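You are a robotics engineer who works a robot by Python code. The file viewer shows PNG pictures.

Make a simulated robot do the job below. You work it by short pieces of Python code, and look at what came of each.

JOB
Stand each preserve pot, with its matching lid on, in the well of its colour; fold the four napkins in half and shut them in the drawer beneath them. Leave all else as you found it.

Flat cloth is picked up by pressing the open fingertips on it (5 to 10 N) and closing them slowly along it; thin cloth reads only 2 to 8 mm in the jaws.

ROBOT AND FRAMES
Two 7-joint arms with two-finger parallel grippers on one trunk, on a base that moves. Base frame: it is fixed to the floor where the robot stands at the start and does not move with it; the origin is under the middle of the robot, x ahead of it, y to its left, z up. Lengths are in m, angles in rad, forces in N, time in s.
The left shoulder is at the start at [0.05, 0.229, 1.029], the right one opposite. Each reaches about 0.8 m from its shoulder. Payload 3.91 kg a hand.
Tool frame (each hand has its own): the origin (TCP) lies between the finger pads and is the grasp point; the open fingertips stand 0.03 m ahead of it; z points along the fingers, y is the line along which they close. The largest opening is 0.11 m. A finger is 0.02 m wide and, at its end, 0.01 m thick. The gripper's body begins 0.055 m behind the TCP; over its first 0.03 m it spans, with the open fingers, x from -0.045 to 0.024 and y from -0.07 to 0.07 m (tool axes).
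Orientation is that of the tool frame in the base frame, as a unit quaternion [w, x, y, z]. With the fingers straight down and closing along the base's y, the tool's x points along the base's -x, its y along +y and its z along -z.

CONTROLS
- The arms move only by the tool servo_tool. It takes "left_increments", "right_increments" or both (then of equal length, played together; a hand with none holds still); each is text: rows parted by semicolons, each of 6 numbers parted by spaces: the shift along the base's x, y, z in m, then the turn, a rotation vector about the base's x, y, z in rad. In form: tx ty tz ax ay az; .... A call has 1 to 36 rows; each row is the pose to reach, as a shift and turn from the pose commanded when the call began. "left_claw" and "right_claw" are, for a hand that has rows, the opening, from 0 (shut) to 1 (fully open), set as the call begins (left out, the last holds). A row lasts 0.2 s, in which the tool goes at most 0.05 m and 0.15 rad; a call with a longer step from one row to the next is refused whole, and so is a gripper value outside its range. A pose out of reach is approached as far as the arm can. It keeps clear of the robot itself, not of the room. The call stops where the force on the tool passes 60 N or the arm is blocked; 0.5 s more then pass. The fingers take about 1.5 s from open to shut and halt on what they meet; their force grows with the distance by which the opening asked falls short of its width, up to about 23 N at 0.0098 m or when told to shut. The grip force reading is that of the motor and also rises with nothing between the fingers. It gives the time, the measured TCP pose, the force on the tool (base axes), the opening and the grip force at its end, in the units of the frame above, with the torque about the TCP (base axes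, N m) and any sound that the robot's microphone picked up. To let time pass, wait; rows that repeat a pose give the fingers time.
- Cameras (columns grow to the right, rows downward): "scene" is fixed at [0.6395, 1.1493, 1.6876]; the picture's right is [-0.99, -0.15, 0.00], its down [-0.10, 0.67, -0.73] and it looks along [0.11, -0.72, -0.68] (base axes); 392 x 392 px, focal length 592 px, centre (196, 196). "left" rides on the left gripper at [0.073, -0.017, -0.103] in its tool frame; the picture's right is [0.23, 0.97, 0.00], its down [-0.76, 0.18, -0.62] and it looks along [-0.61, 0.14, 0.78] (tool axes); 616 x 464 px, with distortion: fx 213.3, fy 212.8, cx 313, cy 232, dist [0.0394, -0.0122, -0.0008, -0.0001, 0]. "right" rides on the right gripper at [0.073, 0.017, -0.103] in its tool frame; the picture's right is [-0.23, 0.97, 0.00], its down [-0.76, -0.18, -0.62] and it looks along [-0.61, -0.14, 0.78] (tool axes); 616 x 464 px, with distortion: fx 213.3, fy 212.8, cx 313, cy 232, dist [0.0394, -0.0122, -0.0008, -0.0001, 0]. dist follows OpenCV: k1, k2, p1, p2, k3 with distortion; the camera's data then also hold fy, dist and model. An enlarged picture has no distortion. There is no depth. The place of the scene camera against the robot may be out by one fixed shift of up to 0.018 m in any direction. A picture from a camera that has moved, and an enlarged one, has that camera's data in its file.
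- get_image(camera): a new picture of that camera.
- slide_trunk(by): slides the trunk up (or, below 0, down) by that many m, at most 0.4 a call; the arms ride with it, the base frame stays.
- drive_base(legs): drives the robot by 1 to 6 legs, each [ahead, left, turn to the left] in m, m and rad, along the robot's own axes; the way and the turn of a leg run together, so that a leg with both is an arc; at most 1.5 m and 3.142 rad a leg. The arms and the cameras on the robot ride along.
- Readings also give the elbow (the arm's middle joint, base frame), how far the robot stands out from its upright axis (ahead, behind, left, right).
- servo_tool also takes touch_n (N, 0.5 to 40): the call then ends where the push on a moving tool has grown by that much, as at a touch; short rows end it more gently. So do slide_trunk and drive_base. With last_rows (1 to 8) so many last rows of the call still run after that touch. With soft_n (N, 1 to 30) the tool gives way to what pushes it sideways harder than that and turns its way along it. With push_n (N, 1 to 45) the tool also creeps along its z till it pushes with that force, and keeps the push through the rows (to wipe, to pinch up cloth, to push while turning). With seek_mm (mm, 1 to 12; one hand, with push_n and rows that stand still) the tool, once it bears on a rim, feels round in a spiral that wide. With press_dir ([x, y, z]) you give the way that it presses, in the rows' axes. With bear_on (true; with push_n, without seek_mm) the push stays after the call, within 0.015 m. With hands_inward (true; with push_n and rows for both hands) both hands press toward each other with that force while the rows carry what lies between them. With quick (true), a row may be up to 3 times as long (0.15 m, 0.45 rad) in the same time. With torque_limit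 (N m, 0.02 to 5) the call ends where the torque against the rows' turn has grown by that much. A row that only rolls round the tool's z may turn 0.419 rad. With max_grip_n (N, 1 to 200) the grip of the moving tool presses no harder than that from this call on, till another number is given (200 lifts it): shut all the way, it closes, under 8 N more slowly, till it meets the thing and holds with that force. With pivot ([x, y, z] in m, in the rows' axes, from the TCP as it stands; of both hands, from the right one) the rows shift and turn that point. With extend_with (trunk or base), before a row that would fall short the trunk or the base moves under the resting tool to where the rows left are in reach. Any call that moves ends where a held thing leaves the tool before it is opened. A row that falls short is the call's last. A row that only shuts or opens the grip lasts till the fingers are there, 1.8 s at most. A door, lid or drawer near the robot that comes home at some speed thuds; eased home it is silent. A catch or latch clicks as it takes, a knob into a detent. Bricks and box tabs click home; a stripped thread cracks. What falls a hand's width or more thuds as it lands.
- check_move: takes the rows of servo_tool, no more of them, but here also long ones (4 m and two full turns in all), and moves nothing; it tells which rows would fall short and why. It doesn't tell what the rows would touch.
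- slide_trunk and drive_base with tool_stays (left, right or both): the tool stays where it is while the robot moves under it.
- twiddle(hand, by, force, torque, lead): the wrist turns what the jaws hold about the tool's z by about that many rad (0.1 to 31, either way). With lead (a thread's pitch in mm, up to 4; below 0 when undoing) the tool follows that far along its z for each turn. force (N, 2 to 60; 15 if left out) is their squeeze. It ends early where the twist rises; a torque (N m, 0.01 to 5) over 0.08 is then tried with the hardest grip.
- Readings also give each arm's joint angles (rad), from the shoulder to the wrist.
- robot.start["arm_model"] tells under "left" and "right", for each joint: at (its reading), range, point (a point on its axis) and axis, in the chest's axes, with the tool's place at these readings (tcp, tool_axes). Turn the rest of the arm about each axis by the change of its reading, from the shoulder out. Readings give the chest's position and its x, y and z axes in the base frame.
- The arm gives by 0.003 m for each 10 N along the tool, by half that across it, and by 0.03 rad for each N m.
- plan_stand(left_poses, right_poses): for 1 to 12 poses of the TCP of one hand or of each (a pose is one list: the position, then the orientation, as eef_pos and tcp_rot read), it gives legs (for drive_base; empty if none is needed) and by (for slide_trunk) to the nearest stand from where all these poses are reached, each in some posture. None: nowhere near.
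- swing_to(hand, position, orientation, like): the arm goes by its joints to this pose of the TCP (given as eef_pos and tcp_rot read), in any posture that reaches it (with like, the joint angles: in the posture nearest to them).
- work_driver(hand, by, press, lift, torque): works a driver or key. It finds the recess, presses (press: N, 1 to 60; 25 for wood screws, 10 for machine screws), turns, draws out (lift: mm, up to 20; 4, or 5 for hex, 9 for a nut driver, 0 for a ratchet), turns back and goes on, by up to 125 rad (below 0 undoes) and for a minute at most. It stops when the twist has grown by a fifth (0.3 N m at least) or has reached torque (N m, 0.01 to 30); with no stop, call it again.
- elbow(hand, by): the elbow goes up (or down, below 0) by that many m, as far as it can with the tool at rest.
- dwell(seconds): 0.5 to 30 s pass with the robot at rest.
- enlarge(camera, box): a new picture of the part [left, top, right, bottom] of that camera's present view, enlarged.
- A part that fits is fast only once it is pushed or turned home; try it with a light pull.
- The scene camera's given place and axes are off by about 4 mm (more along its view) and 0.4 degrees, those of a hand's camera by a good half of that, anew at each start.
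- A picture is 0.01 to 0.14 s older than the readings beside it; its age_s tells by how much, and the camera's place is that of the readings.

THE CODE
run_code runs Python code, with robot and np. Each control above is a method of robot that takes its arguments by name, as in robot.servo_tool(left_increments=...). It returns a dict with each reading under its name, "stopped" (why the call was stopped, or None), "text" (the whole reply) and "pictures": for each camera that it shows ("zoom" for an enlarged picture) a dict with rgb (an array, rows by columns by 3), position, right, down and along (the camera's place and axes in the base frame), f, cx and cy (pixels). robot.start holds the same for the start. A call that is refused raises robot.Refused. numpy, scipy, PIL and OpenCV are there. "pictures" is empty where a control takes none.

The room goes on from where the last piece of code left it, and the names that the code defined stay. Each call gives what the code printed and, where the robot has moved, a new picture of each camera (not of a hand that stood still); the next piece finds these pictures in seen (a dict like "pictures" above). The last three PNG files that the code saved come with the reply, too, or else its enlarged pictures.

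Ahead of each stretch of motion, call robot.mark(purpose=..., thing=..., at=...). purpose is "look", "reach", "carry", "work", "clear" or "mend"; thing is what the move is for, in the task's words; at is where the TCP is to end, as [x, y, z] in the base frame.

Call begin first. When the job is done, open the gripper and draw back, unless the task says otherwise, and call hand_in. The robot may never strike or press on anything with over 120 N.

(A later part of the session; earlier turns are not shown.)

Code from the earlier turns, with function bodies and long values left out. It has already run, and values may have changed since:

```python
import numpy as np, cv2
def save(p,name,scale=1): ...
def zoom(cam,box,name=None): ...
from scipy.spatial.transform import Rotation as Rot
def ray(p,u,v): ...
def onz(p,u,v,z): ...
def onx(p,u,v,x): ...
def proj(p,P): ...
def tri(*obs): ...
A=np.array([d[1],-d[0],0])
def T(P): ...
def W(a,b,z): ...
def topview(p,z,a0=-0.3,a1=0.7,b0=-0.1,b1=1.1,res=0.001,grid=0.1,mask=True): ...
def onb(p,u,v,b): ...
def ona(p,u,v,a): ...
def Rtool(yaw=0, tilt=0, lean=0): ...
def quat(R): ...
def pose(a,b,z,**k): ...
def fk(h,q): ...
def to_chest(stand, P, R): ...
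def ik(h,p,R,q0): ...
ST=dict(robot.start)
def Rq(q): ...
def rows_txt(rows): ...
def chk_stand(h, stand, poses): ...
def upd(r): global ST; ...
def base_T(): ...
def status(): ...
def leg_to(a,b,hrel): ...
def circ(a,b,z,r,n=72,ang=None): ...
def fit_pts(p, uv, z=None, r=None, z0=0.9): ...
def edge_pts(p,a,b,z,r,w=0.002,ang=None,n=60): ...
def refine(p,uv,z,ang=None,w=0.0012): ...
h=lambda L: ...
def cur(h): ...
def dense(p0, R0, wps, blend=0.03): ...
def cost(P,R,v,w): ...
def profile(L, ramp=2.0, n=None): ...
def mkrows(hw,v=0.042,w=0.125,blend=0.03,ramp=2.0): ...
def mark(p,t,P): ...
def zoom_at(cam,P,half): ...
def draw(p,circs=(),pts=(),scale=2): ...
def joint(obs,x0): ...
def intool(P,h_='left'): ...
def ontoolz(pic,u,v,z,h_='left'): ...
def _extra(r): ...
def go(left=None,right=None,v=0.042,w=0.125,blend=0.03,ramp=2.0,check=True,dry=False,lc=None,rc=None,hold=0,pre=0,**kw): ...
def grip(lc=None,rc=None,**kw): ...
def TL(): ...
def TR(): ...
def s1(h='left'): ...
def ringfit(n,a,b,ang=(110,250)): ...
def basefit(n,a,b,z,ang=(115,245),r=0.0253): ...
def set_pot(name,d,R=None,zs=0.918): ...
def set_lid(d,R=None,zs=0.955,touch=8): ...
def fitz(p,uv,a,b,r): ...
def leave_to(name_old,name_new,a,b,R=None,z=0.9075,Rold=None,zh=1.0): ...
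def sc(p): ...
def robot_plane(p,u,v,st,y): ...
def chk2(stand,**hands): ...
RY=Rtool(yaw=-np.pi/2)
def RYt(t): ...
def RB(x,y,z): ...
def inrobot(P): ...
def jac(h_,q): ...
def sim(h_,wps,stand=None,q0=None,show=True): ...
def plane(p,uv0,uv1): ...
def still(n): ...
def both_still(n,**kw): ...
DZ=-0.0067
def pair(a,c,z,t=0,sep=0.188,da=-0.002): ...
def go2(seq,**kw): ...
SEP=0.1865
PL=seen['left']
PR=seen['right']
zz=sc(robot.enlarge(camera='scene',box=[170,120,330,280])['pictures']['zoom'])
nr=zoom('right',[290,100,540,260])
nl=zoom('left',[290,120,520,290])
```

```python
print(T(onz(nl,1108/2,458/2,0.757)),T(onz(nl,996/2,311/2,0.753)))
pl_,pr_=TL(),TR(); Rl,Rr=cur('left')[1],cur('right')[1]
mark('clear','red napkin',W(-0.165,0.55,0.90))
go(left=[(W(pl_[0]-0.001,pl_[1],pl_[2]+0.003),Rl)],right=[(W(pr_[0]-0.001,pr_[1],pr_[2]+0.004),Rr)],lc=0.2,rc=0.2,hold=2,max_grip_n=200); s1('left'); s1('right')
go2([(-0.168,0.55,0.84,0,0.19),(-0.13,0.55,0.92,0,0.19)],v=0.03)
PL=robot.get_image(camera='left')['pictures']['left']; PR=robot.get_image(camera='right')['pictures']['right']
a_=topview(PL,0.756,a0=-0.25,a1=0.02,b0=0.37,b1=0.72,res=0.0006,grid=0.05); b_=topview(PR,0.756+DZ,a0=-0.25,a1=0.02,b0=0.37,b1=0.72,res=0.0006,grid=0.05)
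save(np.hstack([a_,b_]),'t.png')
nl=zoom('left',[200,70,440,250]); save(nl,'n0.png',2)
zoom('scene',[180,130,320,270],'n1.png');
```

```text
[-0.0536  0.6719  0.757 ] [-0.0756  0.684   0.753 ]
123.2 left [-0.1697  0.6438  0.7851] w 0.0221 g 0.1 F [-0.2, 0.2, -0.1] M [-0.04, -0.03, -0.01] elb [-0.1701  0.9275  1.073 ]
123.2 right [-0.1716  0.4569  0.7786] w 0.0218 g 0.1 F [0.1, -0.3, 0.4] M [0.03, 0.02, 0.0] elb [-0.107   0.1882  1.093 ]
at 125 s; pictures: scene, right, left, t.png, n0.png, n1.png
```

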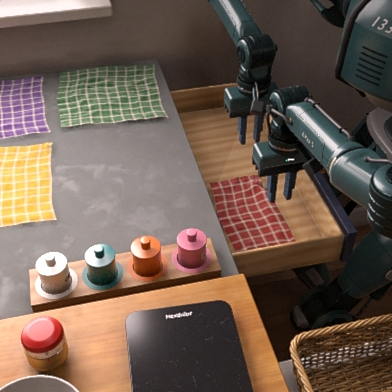

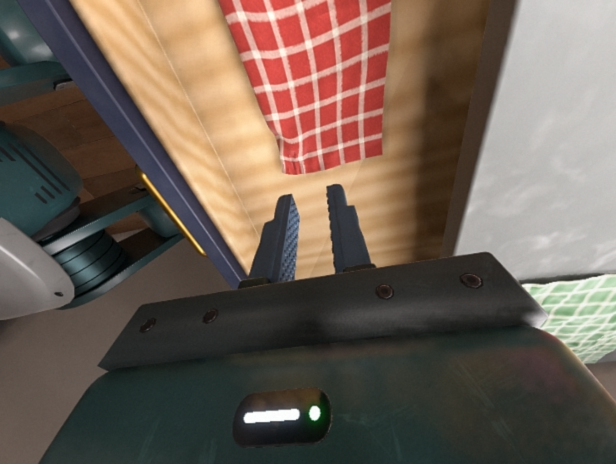

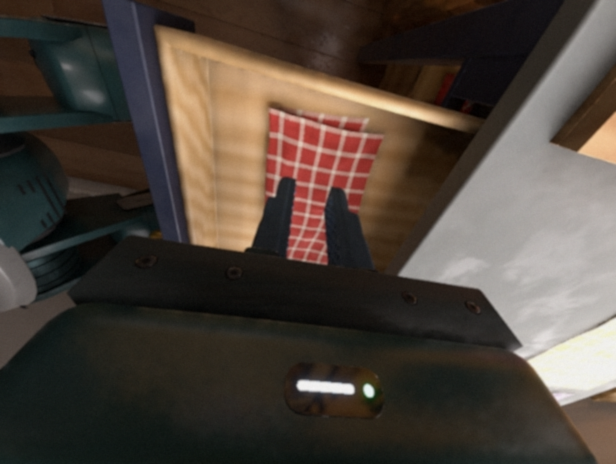

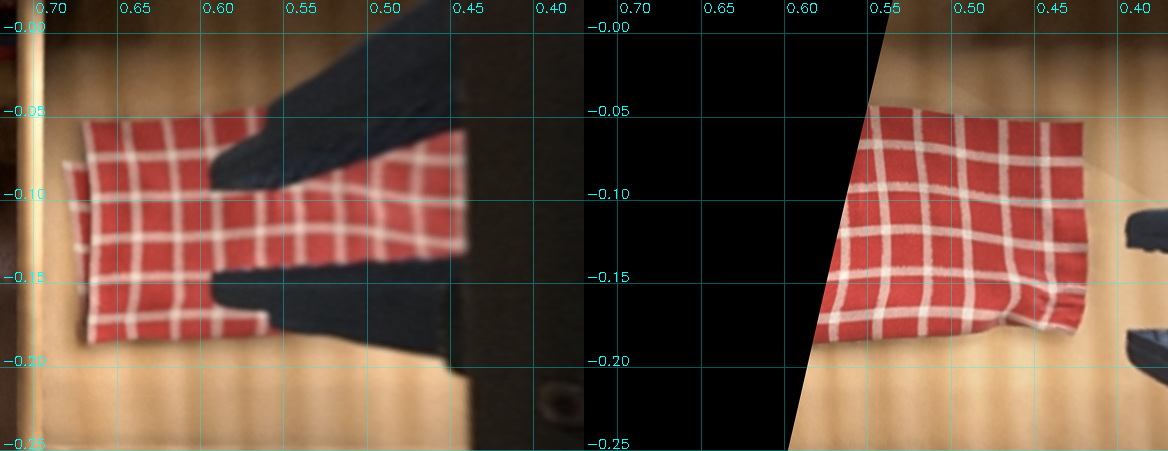

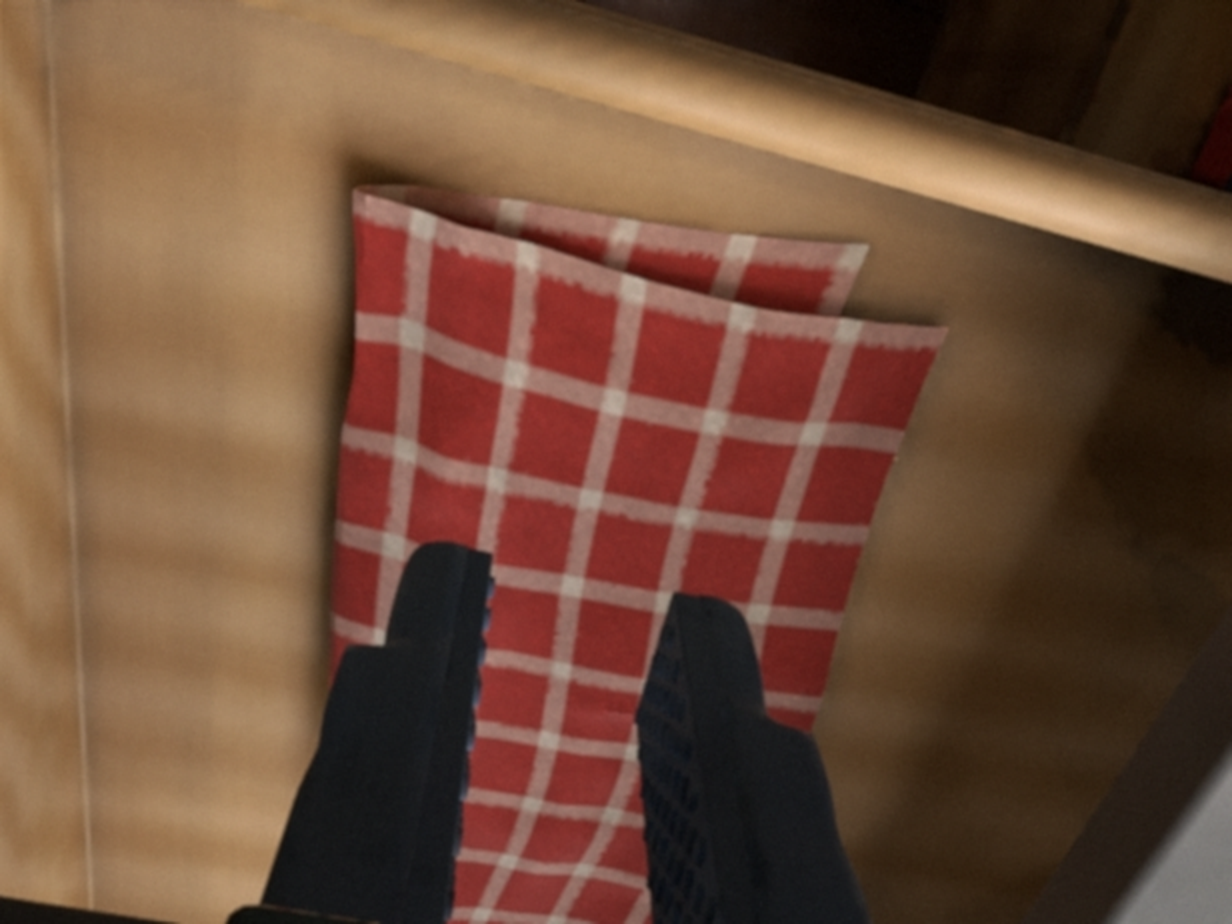

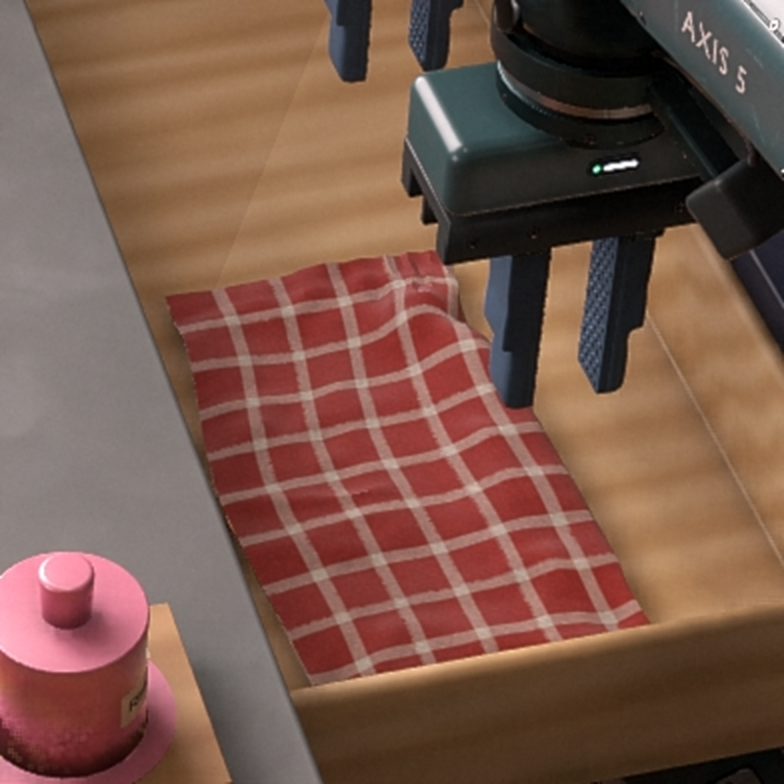

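```python
def swivel(h_,q,dz):
    q=np.array(q,float); p0,R0,J,ps=jac(h_,q); z0=ps[3][2]
    for k in range(400):
        p,Rm,J,ps=jac(h_,q); nv=np.linalg.svd(J)[2][-1]
        dzz=jac(h_,q+1e-3*nv)[3][3][2]-ps[3][2]
        if (ps[3][2]-z0-dz)*np.sign(dz)>=0: break
        e=np.r_[p0-p,Rot.from_matrix(R0@Rm.T).as_rotvec()]
        q=q+0.01*nv*np.sign(dzz*dz)+np.linalg.pinv(J)@e
    return q
c=0.285
seq=[(0.14,0.40,0.895),(0.14,0.40,1.03),(-0.045,c,1.025),(-0.045,c,0.90),(-0.165,c,0.79),(-0.14,c,0.92)]
for stand in [(-0.453,0.50,0,1.145),(-0.44,0.54,0,1.145)]:
  for dz in (0,-0.12,-0.2):
    print(stand,dz)
    q=sim('right',[pair(-0.13,0.55,0.92)[1]],stand=stand,show=False)
    if dz: q=swivel('right',q,dz)
    sim('right',[pair(*s)[1] for s in seq],stand=stand,q0=q)
  print('left'); sim('left',[pair(*s)[0] for s in seq],stand=stand)
```

```text
(-0.453, 0.5, 0, 1.145) 0
[0.138  0.306  0.8883] elbow [-0.1149  0.155   1.1407] min b 0.121 [ 1.57  0.44 -1.82  1.06 -1.44  1.35 -0.97]
[0.138  0.306  1.0233] elbow [-0.1213  0.154   1.2035] min b 0.151 [ 1.79  0.45 -1.76  1.06 -1.36  1.59 -0.98]
[-0.047   0.191   1.0183] elbow [-0.2722 -0.0072  1.1889] min b -0.007 [ 1.93  1.17 -1.78  1.97 -1.4   1.62 -0.78]
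[-0.047   0.191   0.8933] elbow [-0.2626 -0.0059  1.1553] min b -0.009 [ 1.69  1.16 -1.92  1.97 -1.62  1.33 -0.76]
[-0.167   0.191   0.7833] elbow [-0.3127 -0.0254  1.1229] min b -0.025 [ 1.44  1.32 -2.12  2.24 -2.05  1.08 -0.52]
[-0.142   0.191   0.9133] elbow [-0.3377 -0.0326  1.1491] min b -0.033 [ 1.74  1.42 -1.91  2.34 -1.68  1.42 -0.65]
(-0.453, 0.5, 0, 1.145) -0.12
[0.138  0.306  0.8883] elbow [-0.1219  0.154   1.0837] min b 0.119 [ 1.34  0.45 -1.36  1.06 -1.81  1.57 -0.98]
[0.138  0.306  1.0233] elbow [-0.1143  0.1565  1.1468] min b 0.151 [ 1.56  0.44 -1.29  1.06 -1.72  1.8  -0.97]
[-0.047   0.191   1.0183] elbow [-0.2614 -0.0051  1.131 ] min b -0.005 [ 1.42  1.16 -1.18  1.97 -1.53  1.83 -0.76]
[-0.047   0.191   0.8933] elbow [-0.2729 -0.007   1.0975] min b -0.008 [ 1.18  1.17 -1.31  1.97 -1.75  1.54 -0.79]
[-0.167   0.191   0.7833] elbow [-0.3361 -0.0276  1.0918] min b -0.028 [ 0.88  1.36 -1.51  2.24 -2.09  1.2  -0.6 ]
[-0.142   0.191   0.9133] elbow [-0.3419 -0.0328  1.1235] min b -0.033 [ 1.15  1.42 -1.29  2.34 -1.71  1.51 -0.66]
(-0.453, 0.5, 0, 1.145) -0.2
[0.138  0.306  0.8883] elbow [-0.1274  0.1675  1.046 ] min b 0.140 [ 1.19  0.39 -1.04  1.06 -2.06  1.71 -1.03]
[0.138  0.306  1.0233] elbow [-0.1107  0.1721  1.11  ] min b 0.166 [ 1.41  0.38 -0.98  1.06 -1.98  1.95 -1.01]
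[-0.047   0.191   1.0183] elbow [-0.2478  0.011   1.0756] min b 0.011 [ 1.06  1.04 -0.72  1.97 -1.66  2.03 -0.77]
[-0.047   0.191   0.8933] elbow [-0.2797  0.0051  1.0423] min b 0.005 [ 0.79  1.08 -0.83  1.97 -1.87  1.73 -0.83]
[-0.167   0.191   0.7833] elbow [-0.3568 -0.0247  1.0621] min b -0.025 [ 0.39  1.31 -0.96  2.24 -2.12  1.31 -0.66]
[-0.142   0.191   0.9133] elbow [-0.3457 -0.03    1.094 ] min b -0.030 [ 0.65  1.37 -0.76  2.34 -1.75  1.61 -0.68]
left
[0.14  0.494 0.895] elbow [-0.0979  0.677   1.1186] min b 0.677 [ 1.49 -0.11 -1.66  0.6   1.59 -1.46 -0.86]
[0.14  0.494 1.03 ] elbow [-0.1008  0.6711  1.1875] min b 0.671 [ 1.71 -0.12 -1.58  0.57  1.67 -1.67 -0.87]
[-0.045  0.379  1.025] elbow [-0.1016  0.6737  1.196 ] min b 0.674 [ 1.74 -0.11 -1.54  1.33  1.73 -1.62 -0.12]
[-0.045  0.379  0.9  ] elbow [-0.0979  0.672   1.1318] min b 0.672 [ 1.54 -0.12 -1.71  1.34  1.57 -1.43 -0.11]
[-0.165  0.379  0.79 ] elbow [-0.109   0.6594  1.0729] min b 0.659 [ 1.35 -0.17 -1.92  1.6   1.34 -1.27  0.27]
[-0.14   0.379  0.92 ] elbow [-0.0971  0.6748  1.1428] min b 0.660 [ 1.57 -0.11 -1.68  1.67  1.56 -1.46  0.21]
(-0.44, 0.54, 0, 1.145) 0
[0.138  0.306  0.8883] elbow [-0.1176  0.1619  1.1457] min b 0.127 [ 1.59  0.56 -1.85  1.16 -1.44  1.34 -0.99]
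[0.138  0.306  1.0233] elbow [-0.1251  0.1607  1.206 ] min b 0.158 [ 1.81  0.57 -1.78  1.16 -1.35  1.58 -1.  ]
[-0.047   0.191   1.0183] elbow [-0.2916  0.0185  1.1803] min b 0.019 [ 1.96  1.29 -1.81  1.98 -1.42  1.65 -0.89]
[-0.047   0.191   0.8933] elbow [-0.2835  0.0194  1.1543] min b 0.017 [ 1.73  1.28 -1.96  1.98 -1.62  1.34 -0.87]
[-0.167   0.191   0.7833] elbow [-0.3434  0.0043  1.1297] min b 0.004 [ 1.49  1.47 -2.17  2.22 -2.04  1.05 -0.69]
[-0.142   0.191   0.9133] elbow [-0.3719  0.001   1.1414] min b 0.001 [ 1.76  1.58 -1.92  2.33 -1.69  1.45 -0.81]
(-0.44, 0.54, 0, 1.145) -0.12
[0.138  0.306  0.8883] elbow [-0.1256  0.1606  1.0822] min b 0.124 [ 1.32  0.57 -1.34  1.16 -1.8   1.57 -1.  ]
[0.138  0.306  1.0233] elbow [-0.1169  0.163   1.1426] min b 0.158 [ 1.54  0.56 -1.27  1.16 -1.71  1.82 -0.99]
[-0.047   0.191   1.0183] elbow [-0.2829  0.0196  1.1351] min b 0.020 [ 1.41  1.28 -1.17  1.98 -1.52  1.81 -0.87]
[-0.047   0.191   0.8933] elbow [-0.2919  0.0185  1.1092] min b 0.017 [ 1.17  1.29 -1.32  1.98 -1.72  1.49 -0.89]
[-0.167   0.191   0.7833] elbow [-0.354   0.0038  1.1162] min b 0.004 [ 0.88  1.49 -1.54  2.22 -2.05  1.11 -0.72]
[-0.142   0.191   0.9133] elbow [-0.3718  0.001   1.1424] min b 0.001 [ 1.13  1.58 -1.3   2.33 -1.68  1.45 -0.81]
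(-0.44, 0.54, 0, 1.145) -0.2
[0.138  0.306  0.8883] elbow [-0.1306  0.1749  1.0418] min b 0.145 [ 1.16  0.51 -1.01  1.16 -2.04  1.72 -1.06]
[0.138  0.306  1.0233] elbow [-0.1117  0.1795  1.1035] min b 0.174 [ 1.38  0.49 -0.95  1.16 -1.96  1.97 -1.04]
[-0.047   0.191   1.0183] elbow [-0.2711  0.0293  1.0902] min b 0.029 [ 1.02  1.18 -0.69  1.98 -1.62  1.98 -0.87]
[-0.047   0.191   0.8933] elbow [-0.2974  0.0254  1.0657] min b 0.025 [ 0.75  1.22 -0.81  1.98 -1.82  1.65 -0.92]
[-0.167   0.191   0.7833] elbow [-0.3629  0.0043  1.1045] min b 0.004 [ 0.37  1.47 -1.    2.22 -2.06  1.15 -0.74]
[-0.142   0.191   0.9133] elbow [-0.3716  0.001   1.1435] min b 0.001 [ 0.6   1.58 -0.77  2.33 -1.68  1.44 -0.81]
left
[0.14  0.494 0.895] elbow [-0.0922  0.685   1.1175] min b 0.685 [ 1.48 -0.22 -1.66  0.51  1.59 -1.46 -0.83]
[0.14  0.494 1.03 ] elbow [-0.0963  0.6769  1.1867] min b 0.677 [ 1.71 -0.24 -1.57  0.48  1.67 -1.68 -0.85]
[-0.045  0.379  1.025] elbow [-0.0983  0.6742  1.1944] min b 0.674 [ 1.74 -0.25 -1.53  1.2   1.72 -1.63 -0.11]
[-0.045  0.379  0.9  ] elbow [-0.095   0.6727  1.13  ] min b 0.673 [ 1.53 -0.25 -1.71  1.22  1.58 -1.44 -0.1 ]
[-0.165  0.379  0.79 ] elbow [-0.1085  0.6594  1.0726] min b 0.659 [ 1.34 -0.3  -1.93  1.47  1.37 -1.27  0.27]
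[-0.14   0.379  0.92 ] elbow [-0.0941  0.6745  1.1412] min b 0.660 [ 1.57 -0.25 -1.68  1.55  1.57 -1.47  0.22]
at 125 s; pictures: none, as the robot has not moved
```

```python
mark('mend','red napkin',W(-0.164,0.647,0.787))
go(left=[(W(-0.145,0.647,0.793),RY)],v=0.04)
rows=[np.zeros(6)]*4+[np.r_[-A*0.019*k/5,0,0,0] for k in range(1,6)]
r=upd(robot.servo_tool(left_increments=rows_txt(rows),push_n=3.5)); _extra(r); s1('left')
nl=zoom('left',[220,110,520,290]); save(nl,'n0.png',2)
```

```text
128.9 left [-0.1634  0.647   0.7818] w 0.0221 g 0.0 F [0.2, 0.0, 0.0] M [0.01, 0.03, -0.01] elb [-0.1737  0.9314  1.0712]
at 129 s; pictures: scene, left, n0.png
```

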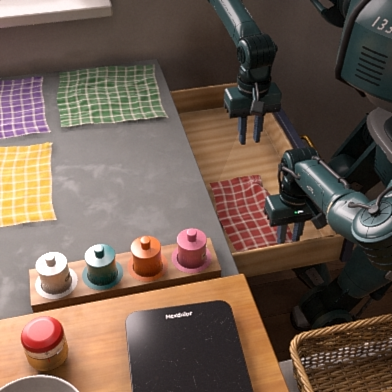

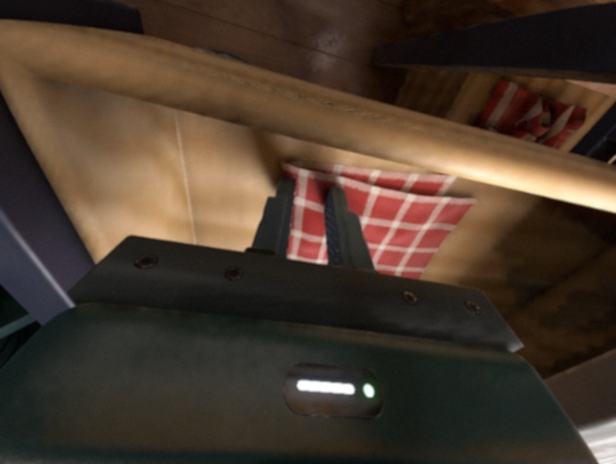

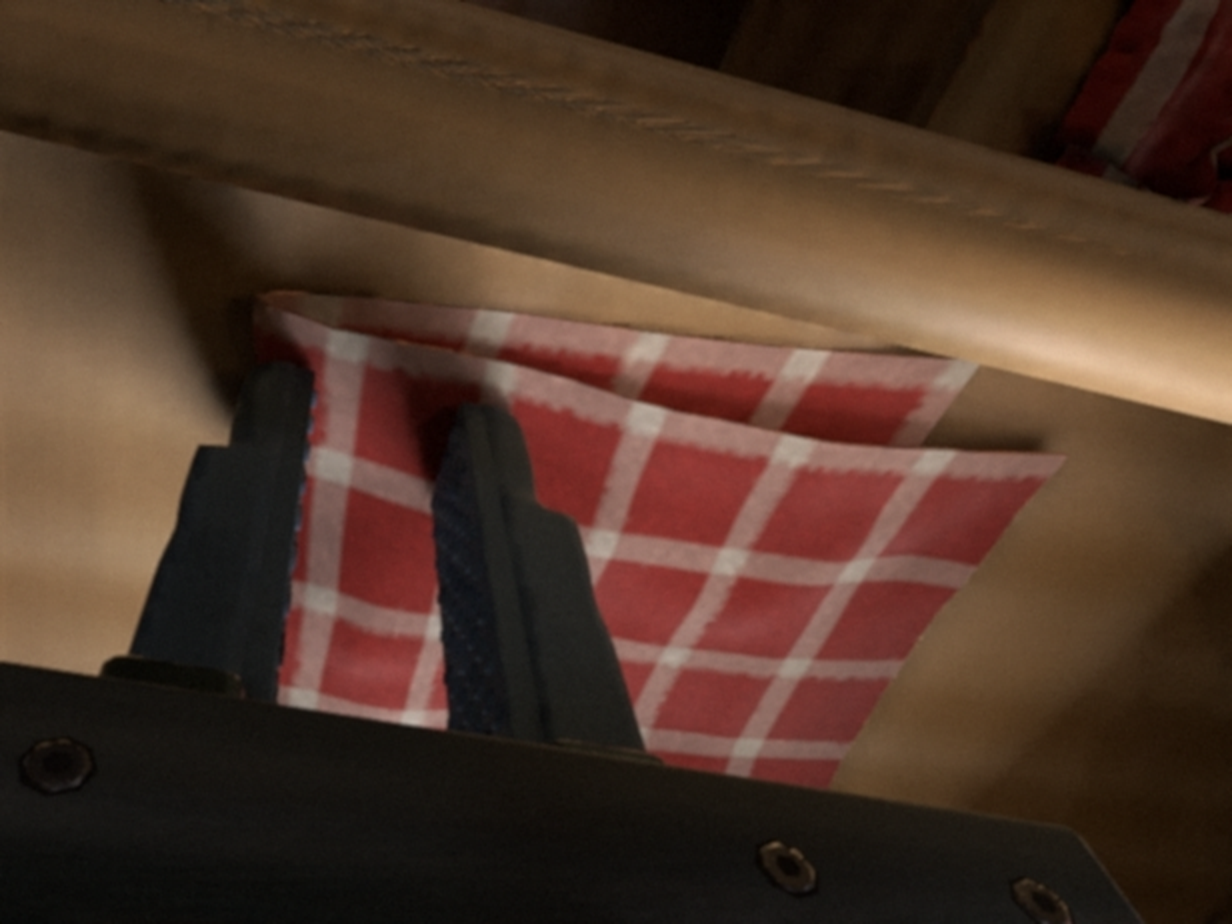

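```python
print('before',T(onz(nl,1066/2,456/2,0.754)),T(onz(nl,978/2,365/2,0.750)))
tl=-0.12
go(left=[(W(-0.1634+0.0036,0.647,0.7825),RYt(tl))],v=0.02)
r=upd(robot.servo_tool(left_increments=still(4),push_n=4)); s1('left')
if ST['left_contact_force'][2]>2:
    rows=[np.r_[-A*0.018*k/5,0,0,0] for k in range(1,6)]
    r=upd(robot.servo_tool(left_increments=rows_txt(rows),push_n=3.5)); _extra(r); s1('left')
nl=zoom('left',[220,110,520,290]); save(nl,'n0.png',2)
```

```text
before [-0.0518  0.6723  0.754 ] [-0.0733  0.6822  0.75  ]
130.9 left [-0.1606  0.6469  0.7826] w 0.0221 g 0.3 F [0.5, 0.5, 4.8] M [0.04, -0.13, -0.01] elb [-0.1699  0.9276  1.0739]
132.4 left [-0.1779  0.6464  0.7825] w 0.0221 g 0.4 F [0.8, 0.0, 3.5] M [0.05, -0.1, -0.02] elb [-0.1722  0.9296  1.0701]
at 132 s; pictures: scene, left, n0.png
```

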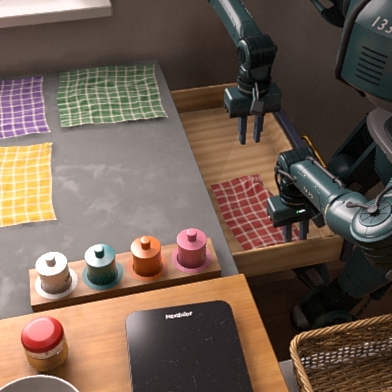

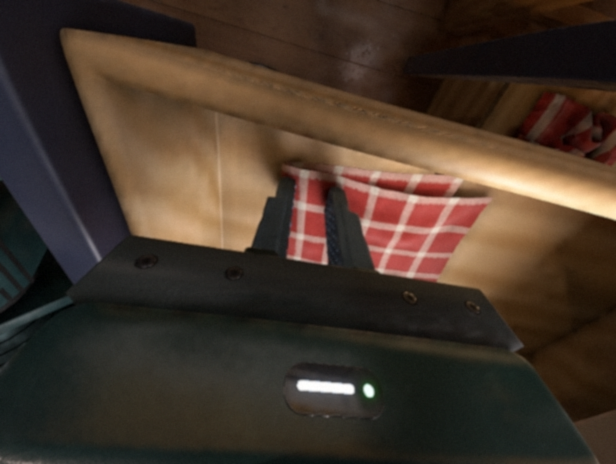

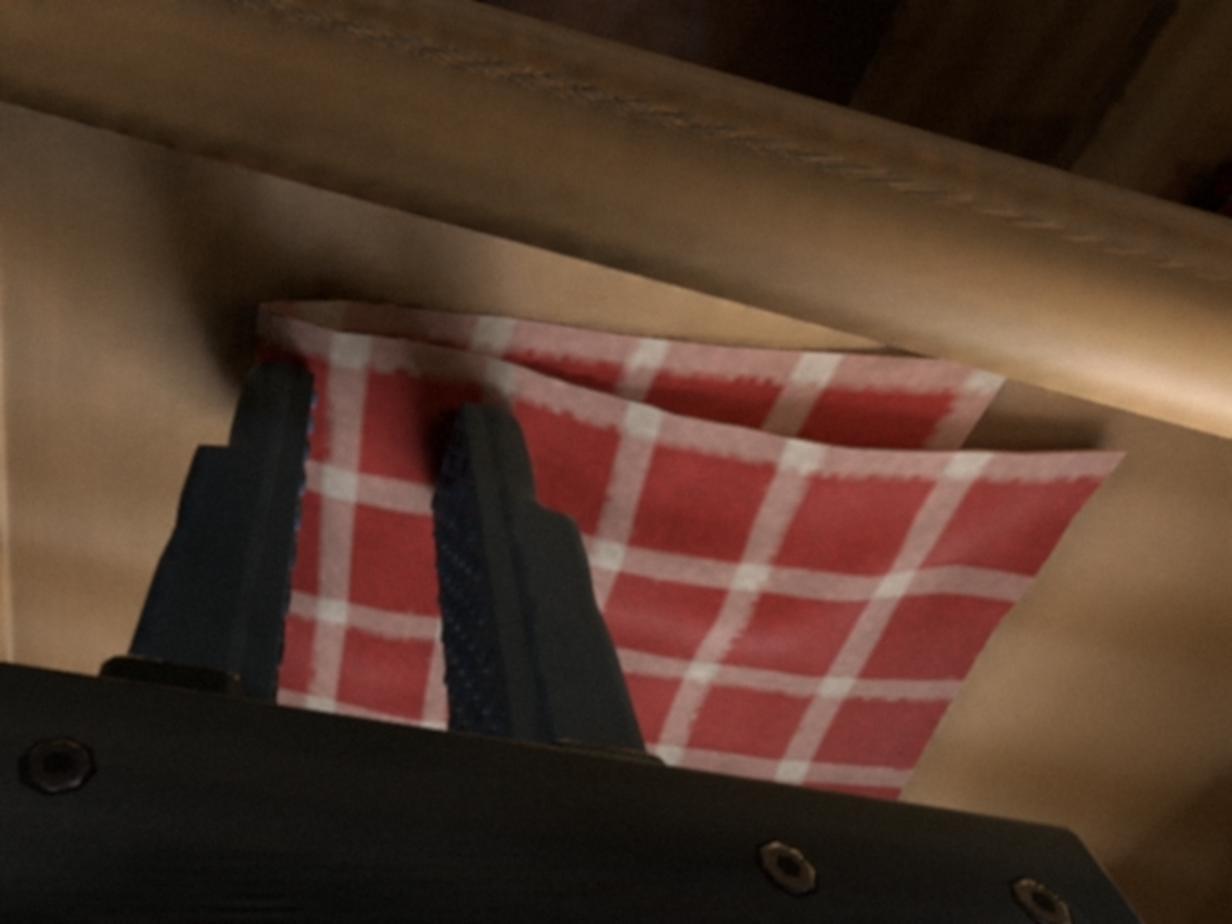

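```python
print('after',T(onz(nl,1124/2,451/2,0.754)),T(onz(nl,1005/2,378/2,0.750)))
RG=Rtool(yaw=-np.pi/2-0.055)
wr=[(W(-0.09,0.44,0.95),RY),(W(0.10,0.32,0.95),RG),(W(0.144,0.262,0.925),RG),(W(0.144,0.262,0.890),RG)]
wl_=[(W(-0.172,0.647,0.87),RY),(W(-0.03,0.62,0.99),RY)]
sim('right',wr)
mark('reach','green napkin',W(0.144,0.262,0.887))
go(left=wl_,right=wr,rc=1.0,lc=0.2,blend=0.025); status()
PR=robot.get_image(camera='right')['pictures']['right']
save(topview(PR,0.861,a0=-0.03,a1=0.32,b0=0.0,b1=0.40,res=0.0006,grid=0.05),'t.png')
```

```text
after [-0.0725  0.6791  0.754 ] [-0.0931  0.6837  0.75  ]
[-0.09  0.44  0.95] elbow [-0.1235  0.1457  1.1916] min b 0.146 [ 1.75  0.47 -1.78  2.03 -1.48  1.39 -0.05]
[0.1  0.32 0.95] elbow [-0.1295  0.1284  1.1738] min b 0.117 [ 1.69  0.54 -1.79  1.32 -1.43  1.45 -0.75]
[0.144 0.262 0.925] elbow [-0.1252  0.1342  1.1554] min b 0.128 [ 1.62  0.51 -1.79  1.05 -1.43  1.43 -1.01]
[0.144 0.262 0.89 ] elbow [-0.1234  0.1376  1.1386] min b 0.134 [ 1.57  0.5  -1.81  1.02 -1.45  1.37 -1.01]
t 135.3 stopped None base (array([-0.4524,  0.5006]), np.float64(-0.005552226452517128)) chest z 1.1446 out [0.67, 0.3, 0.46, 0.43]
  left tcp [-0.0313  0.6207  0.9891] elbow [-0.1408  0.9007  1.1729] w 0.0221 g 0.0 F [-0.2, -0.3, -0.1] q [1.682, 0.66, -1.59, 1.913, 1.672, -1.585, -0.309]
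  right tcp [0.1439 0.2622 0.8899] elbow [-0.1221  0.1352  1.1381] w 0.1098 g 0.1 F [0.0, -0.6, 0.3] q [1.564, 0.508, -1.799, 1.042, -1.461, 1.367, -1.0]
at 135 s; pictures: scene, right, left, t.png
```

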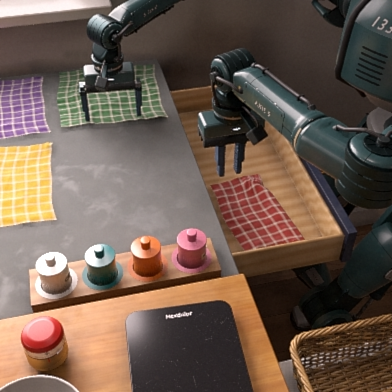

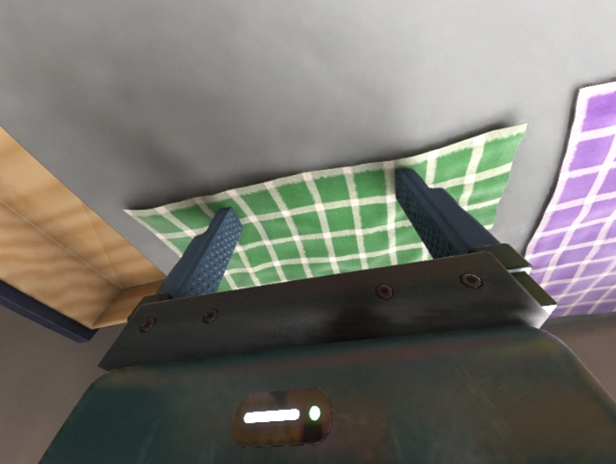

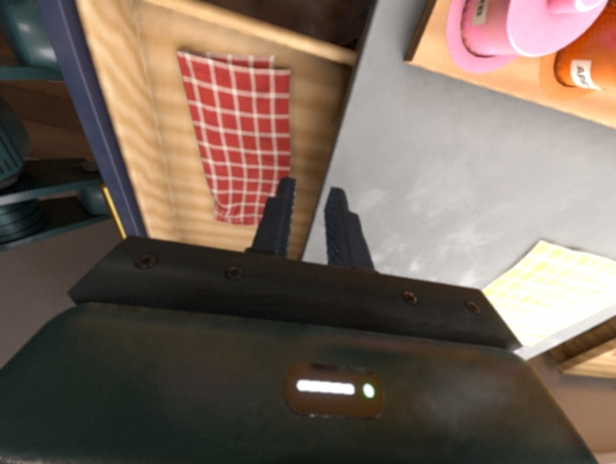

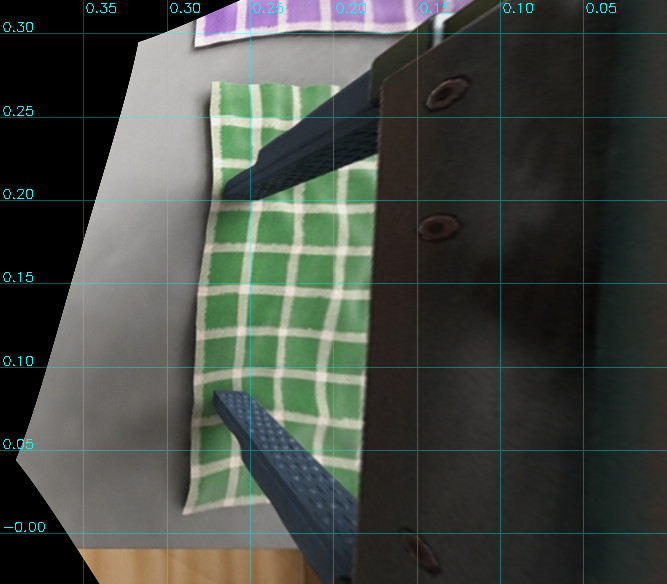

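```python
def slide(h_,P,R,push=6,v=0.02,pre=3):
    rows=mkrows({h_:[(P,R)]},v=v,w=0.1,ramp=2)[h_]
    txt=rows_txt([np.zeros(6)]*pre+list(rows))
    c=robot.check_move(**{h_+'_increments':txt})['text']
    if 'short' in c: raise RuntimeError(c)
    r=upd(robot.servo_tool(**{h_+'_increments':txt},push_n=push)); _extra(r); s1(h_)
mark('carry','green napkin',W(0.136,0.50,0.886))
slide('right',W(0.136,0.50,TR()[2]),RY)
zoom('scene',[40,90,220,240],'n1.png');
```

```text
139.2 right [0.1355 0.4973 0.8863] w 0.1098 g 0.1 F [2.4, -4.1, 5.9] M [-0.2, 0.36, 0.24] elb [-0.0946  0.3133  1.122 ]
at 139 s; pictures: scene, right, n1.png
```

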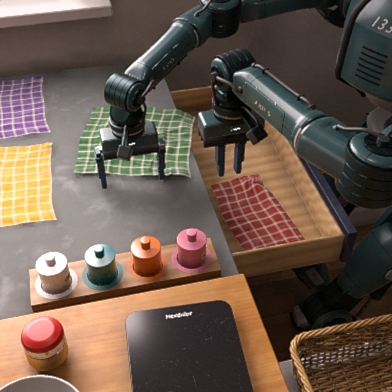

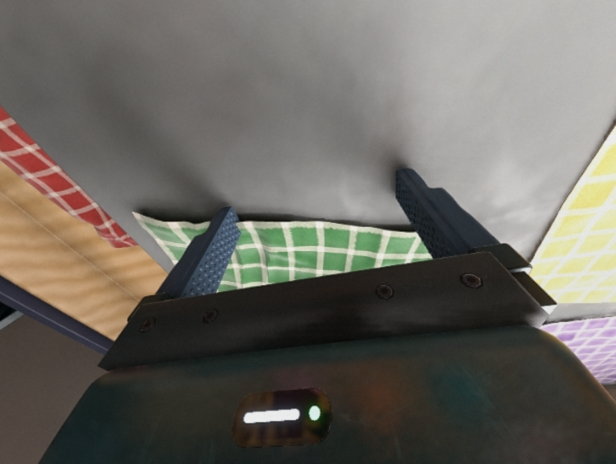

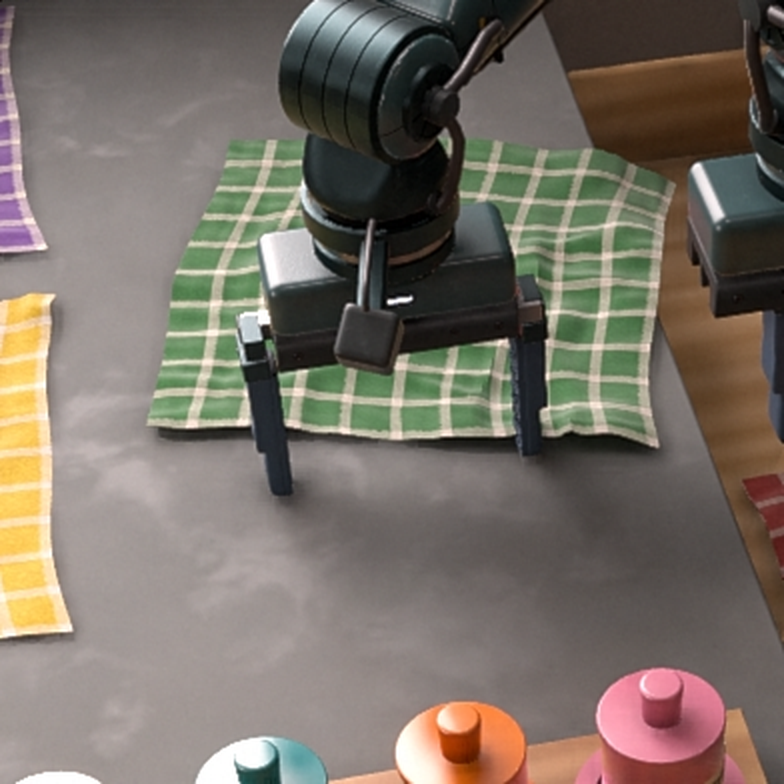

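```python
zz=sc(robot.enlarge(camera='scene',box=[40,90,220,240])['pictures']['zoom'])
save(topview(zz,0.868,a0=-0.1,a1=0.32,b0=0.15,b1=0.60,res=0.0005,grid=0.05),'t.png')
for nm,uv in dict(fl=(147,423),nl=(659,446),fr=(229,140),nr=(676,183)).items(): print(nm,T(onz(zz,uv[0]/2,uv[1]/2,0.868)))
print((cur('right')[1]*RY.inv()).as_rotvec())
```

```text
fl [0.2553 0.4363 0.868 ]
nl [0.0164 0.5125 0.868 ]
fr [0.1888 0.203  0.868 ]
nr [-0.0434  0.3024  0.868 ]
[-0.0066  0.0045  0.0019]
at 139 s; pictures: t.png
```

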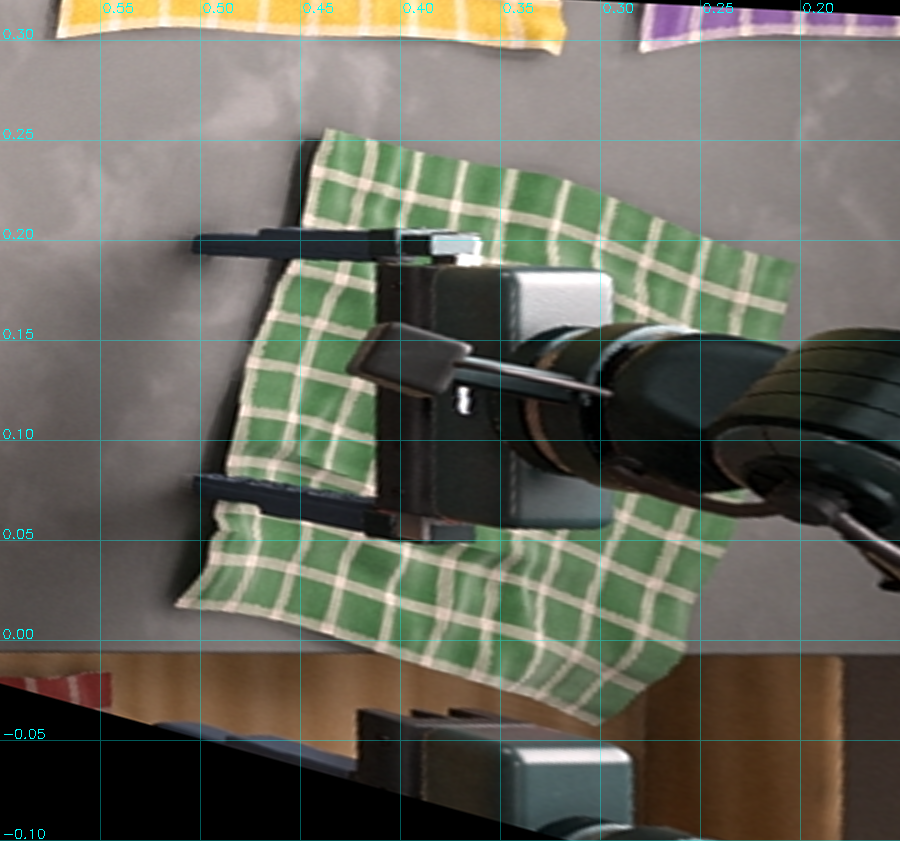

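```python
status()
def RN(yaw=0,t=0): return Rtool(yaw=-np.pi/2+yaw,lean=t)
p=TR()
mark('mend','green napkin',W(0.14,0.512,0.886))
go(right=[(W(p[0],p[1],0.912),RY),(W(0.124,0.427,0.912),RN(-0.276,-0.018)),(W(0.124,0.427,0.890),RN(-0.276,-0.018))],rc=0.68,v=0.03,blend=0.012); s1('right')
r=upd(robot.servo_tool(right_increments=still(3),push_n=8)); s1('right')
```

```text
t 139.2 stopped None base (array([-0.4524,  0.5006]), np.float64(-0.005552226452517128)) chest z 1.1446 out [0.66, 0.3, 0.46, 0.3]
  left tcp [-0.031   0.6205  0.9892] elbow [-0.1408  0.9007  1.1729] w 0.0221 g 0.1 F [-0.1, 0.0, 0.2] q [1.681, 0.658, -1.59, 1.911, 1.672, -1.585, -0.309]
  right tcp [0.1355 0.4973 0.8863] elbow [-0.0946  0.3133  1.122 ] w 0.1098 g 0.1 F [2.4, -4.1, 5.9] q [1.51, -0.08, -1.758, 0.67, -1.464, 1.419, -0.833]
140.8 right [0.1244 0.4294 0.8871] w 0.0748 g 0.0 F [0.1, -0.9, 0.1] M [0.11, 0.02, 0.01] elb [-0.0946  0.232   1.131 ]
141.6 right [0.1245 0.4297 0.886 ] w 0.0745 g 0.0 F [-1.9, -2.8, 9.1] M [-0.02, -0.11, -0.06] elb [-0.0945  0.232   1.1301]
at 142 s; pictures: scene, right
```

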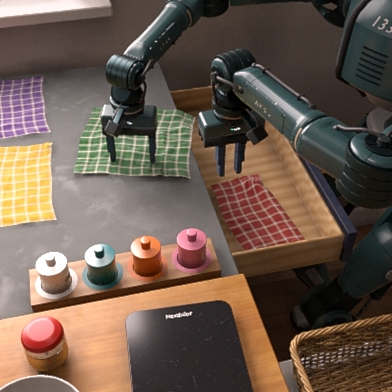

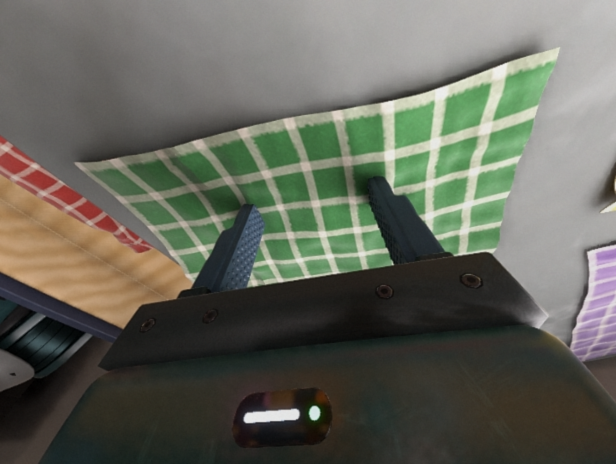

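```python
def slide_path(h_,wps,push=7,v=0.016,w=0.06,pre=0):
    rows=mkrows({h_:wps},v=v,w=w,ramp=1.5)[h_]
    txt=rows_txt([np.zeros(6)]*pre+list(rows))
    c=robot.check_move(**{h_+'_increments':txt})['text']
    if 'short' in c: raise RuntimeError(c)
    r=upd(robot.servo_tool(**{h_+'_increments':txt},push_n=push)); _extra(r); s1(h_)
z=TR()[2]
slide_path('right',[(W(0.145,0.46,z),RN(-0.12,-0.015)),(W(0.142,0.51,z),RN(0.02,-0.015))],push=8)
zz=sc(robot.enlarge(camera='scene',box=[40,90,220,240])['pictures']['zoom'])
save(topview(zz,0.868,a0=-0.1,a1=0.32,b0=0.2,b1=0.65,res=0.0005,grid=0.05),'t.png')
```

```text
143.7 right [0.1439 0.5077 0.8862] w 0.0748 g 0.5 F [3.2, -5.4, 7.9] M [0.06, -0.17, -0.11] elb [-0.1014  0.3416  1.117 ]
at 144 s; pictures: scene, right, t.png
```

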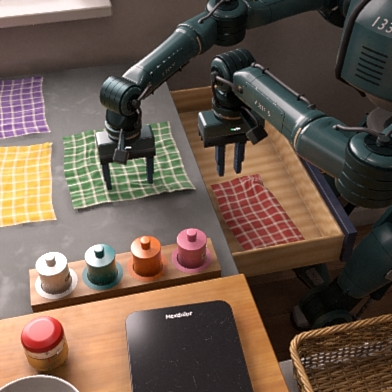

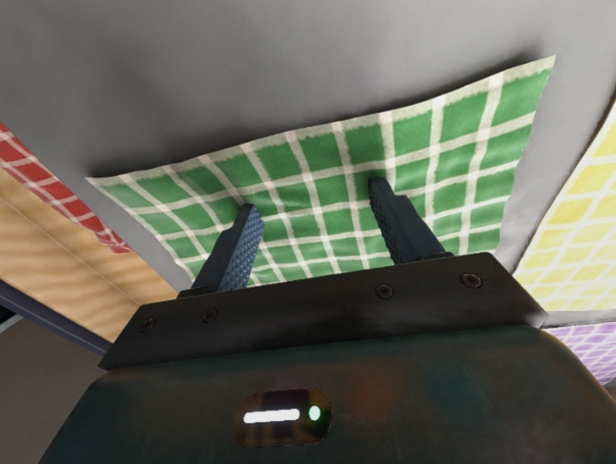

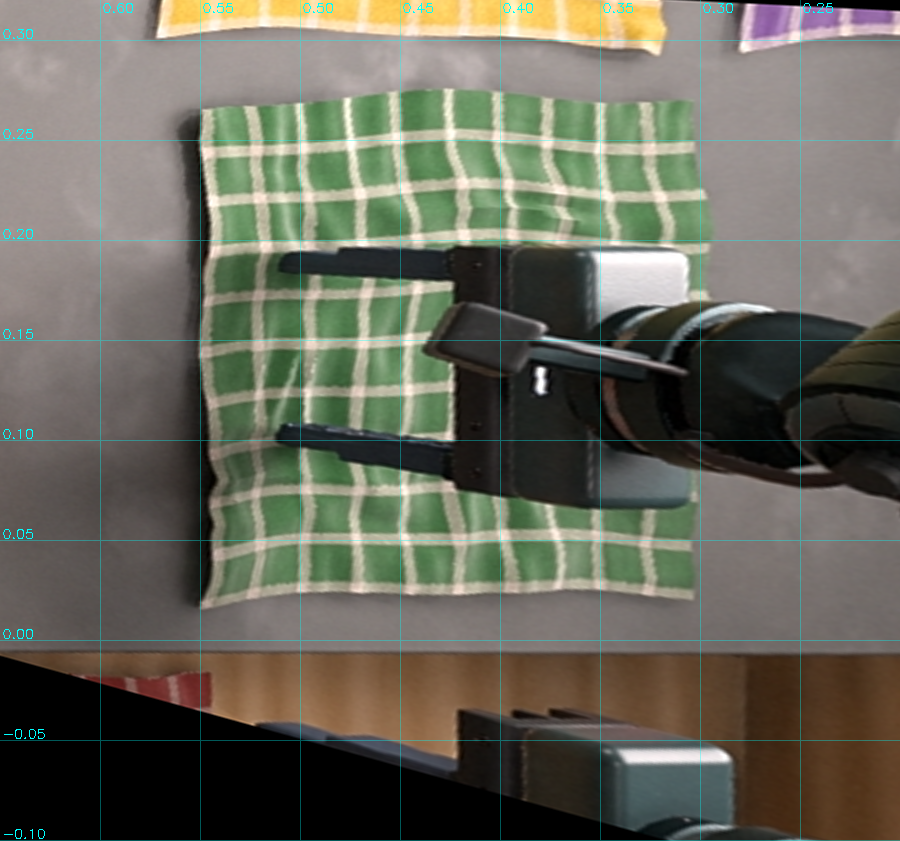

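```python
p=TR()
RLp=RN(0,-0.005); RRp=RN(0,-0.013)
mark('reach','green napkin',W(0.151,0.425,0.895))
go(left=[(W(0.11,0.61,0.99),RLp),(W(0.151,0.519,0.945),RLp)],right=[(W(p[0],p[1]-0.003,0.92),RRp),(W(0.15,0.33,0.94),RRp)],lc=0.36,rc=0.36,blend=0.02); s1('left'); s1('right')
def both_top(z,a0,a1,b0,b1,res=0.0005,name='t.png',grid=0.05):
    PL=robot.get_image(camera='left')['pictures']['left']; PR=robot.get_image(camera='right')['pictures']['right']
    save(np.hstack([topview(PL,z,a0,a1,b0,b1,res,grid),topview(PR,z+DZ,a0,a1,b0,b1,res,grid)]),name); return PL,PR
PL,PR=both_top(0.868,-0.02,0.31,0.27,0.59)
```

```text
145.7 left [0.1515 0.5196 0.9448] w 0.0401 g 0.1 F [0.0, -0.2, 0.1] M [0.01, 0.0, -0.01] elb [-0.0891  0.6977  1.1422]
145.7 right [0.1478 0.3327 0.9363] w 0.0401 g 0.1 F [0.1, -0.3, -0.4] M [0.03, 0.02, 0.0] elb [-0.105   0.1801  1.1519]
at 146 s; pictures: scene, right, left, t.png
```

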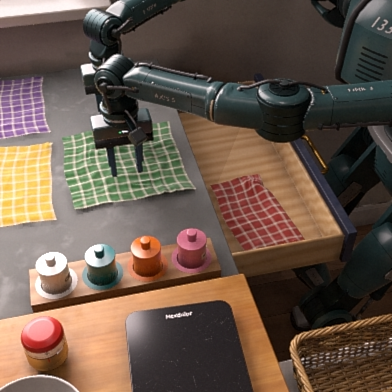

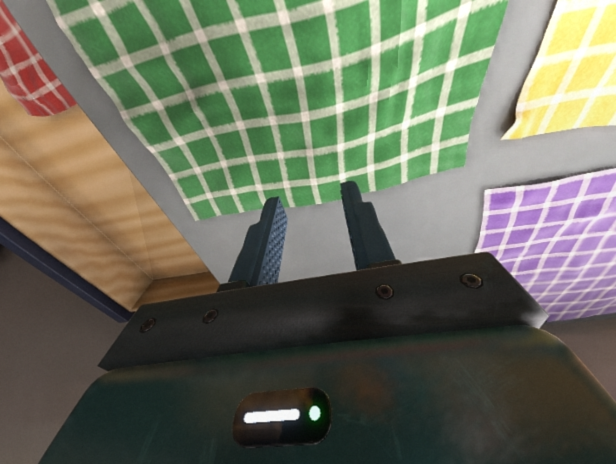

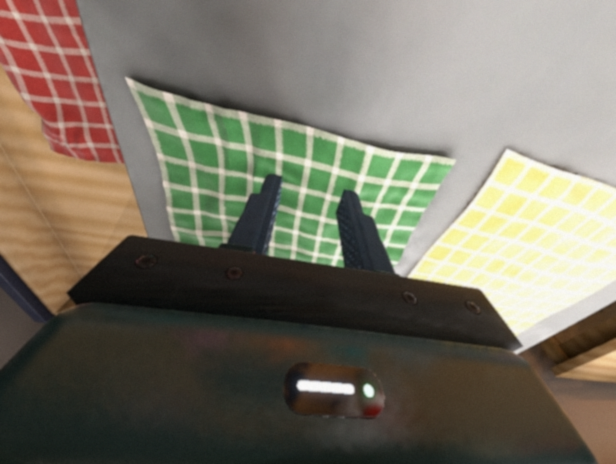

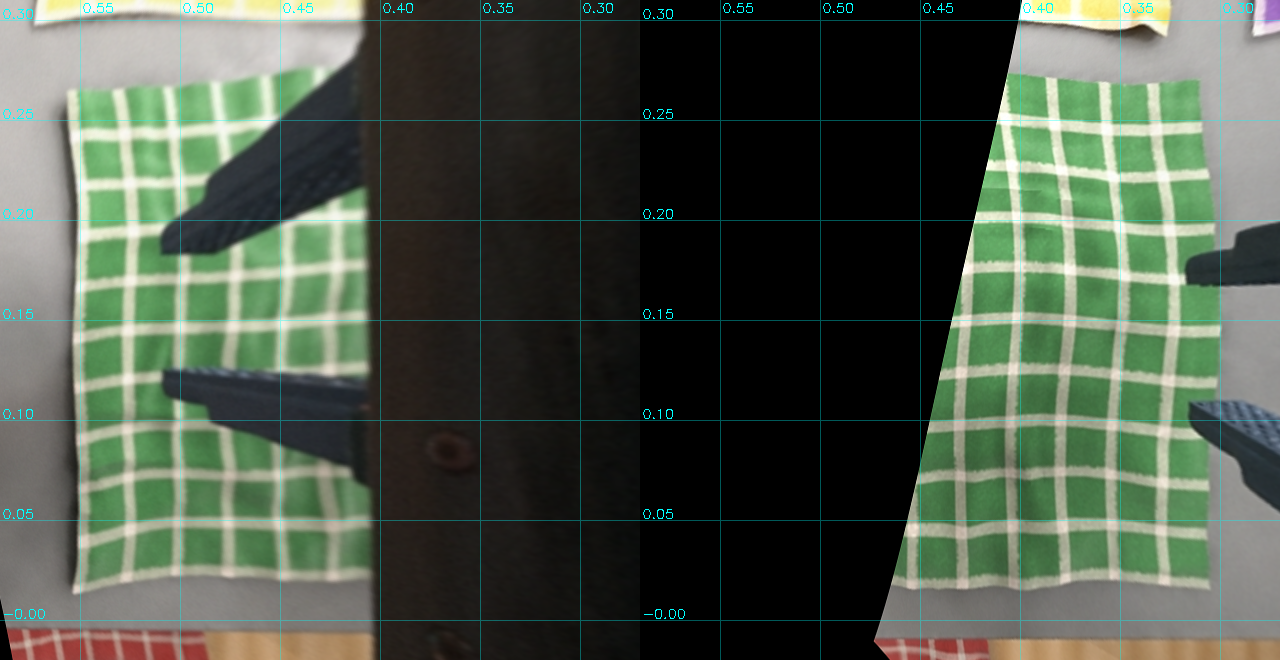

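```python
def pinch(name,L,Rr_,yaw=0):
    mark('reach',name,W((L[0]+Rr_[0])/2,(L[1]+Rr_[1])/2,0.893))
    go(left=[(W(L[0],L[1],0.8965),RN(yaw,-0.005))],right=[(W(Rr_[0],Rr_[1],0.8895),RN(yaw,-0.013))],v=0.025)
    mark('work',name,W((L[0]+Rr_[0])/2,(L[1]+Rr_[1])/2,0.893))
    both_still(3,push_n=7.5)
    if min(ST['left_contact_force'][2],ST['right_contact_force'][2])<5: both_still(2,push_n=7.5)
    both_still(4,push_n=7.5,left_claw=0.0,right_claw=0.0,max_grip_n=7.5)
pinch('green napkin',(0.1495,0.522),(0.1495,0.333))
nl=zoom('left',[200,90,430,260]); nr=zoom('right',[200,90,430,260]); save(np.hstack([nl['rgb'],nr['rgb']]),'n0.png')
zoom('scene',[55,100,205,220],'n1.png');
```

```text
147.8 left [0.1498 0.5217 0.8931] w 0.0398 g 0.1 F [-1.4, 0.2, 8.7] M [-0.03, -0.01, -0.02] elb [-0.0904  0.6973  1.1178]
147.8 right [0.1495 0.3327 0.886 ] w 0.0398 g 0.1 F [0.3, -1.4, 6.4] M [0.02, 0.01, 0.01] elb [-0.1039  0.185   1.126 ]
152.2 left [0.1505 0.5215 0.893 ] w 0.0 g 9.8 F [1.8, 1.0, 7.8] M [-0.03, -0.1, -0.01] elb [-0.0903  0.6972  1.1169]
152.2 right [0.151  0.3336 0.8861] w 0.002 g 7.2 F [2.3, 0.2, 7.7] M [0.11, -0.03, 0.0] elb [-0.1034  0.1859  1.125 ]
at 152 s; pictures: scene, right, left, n0.png, n1.png
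```

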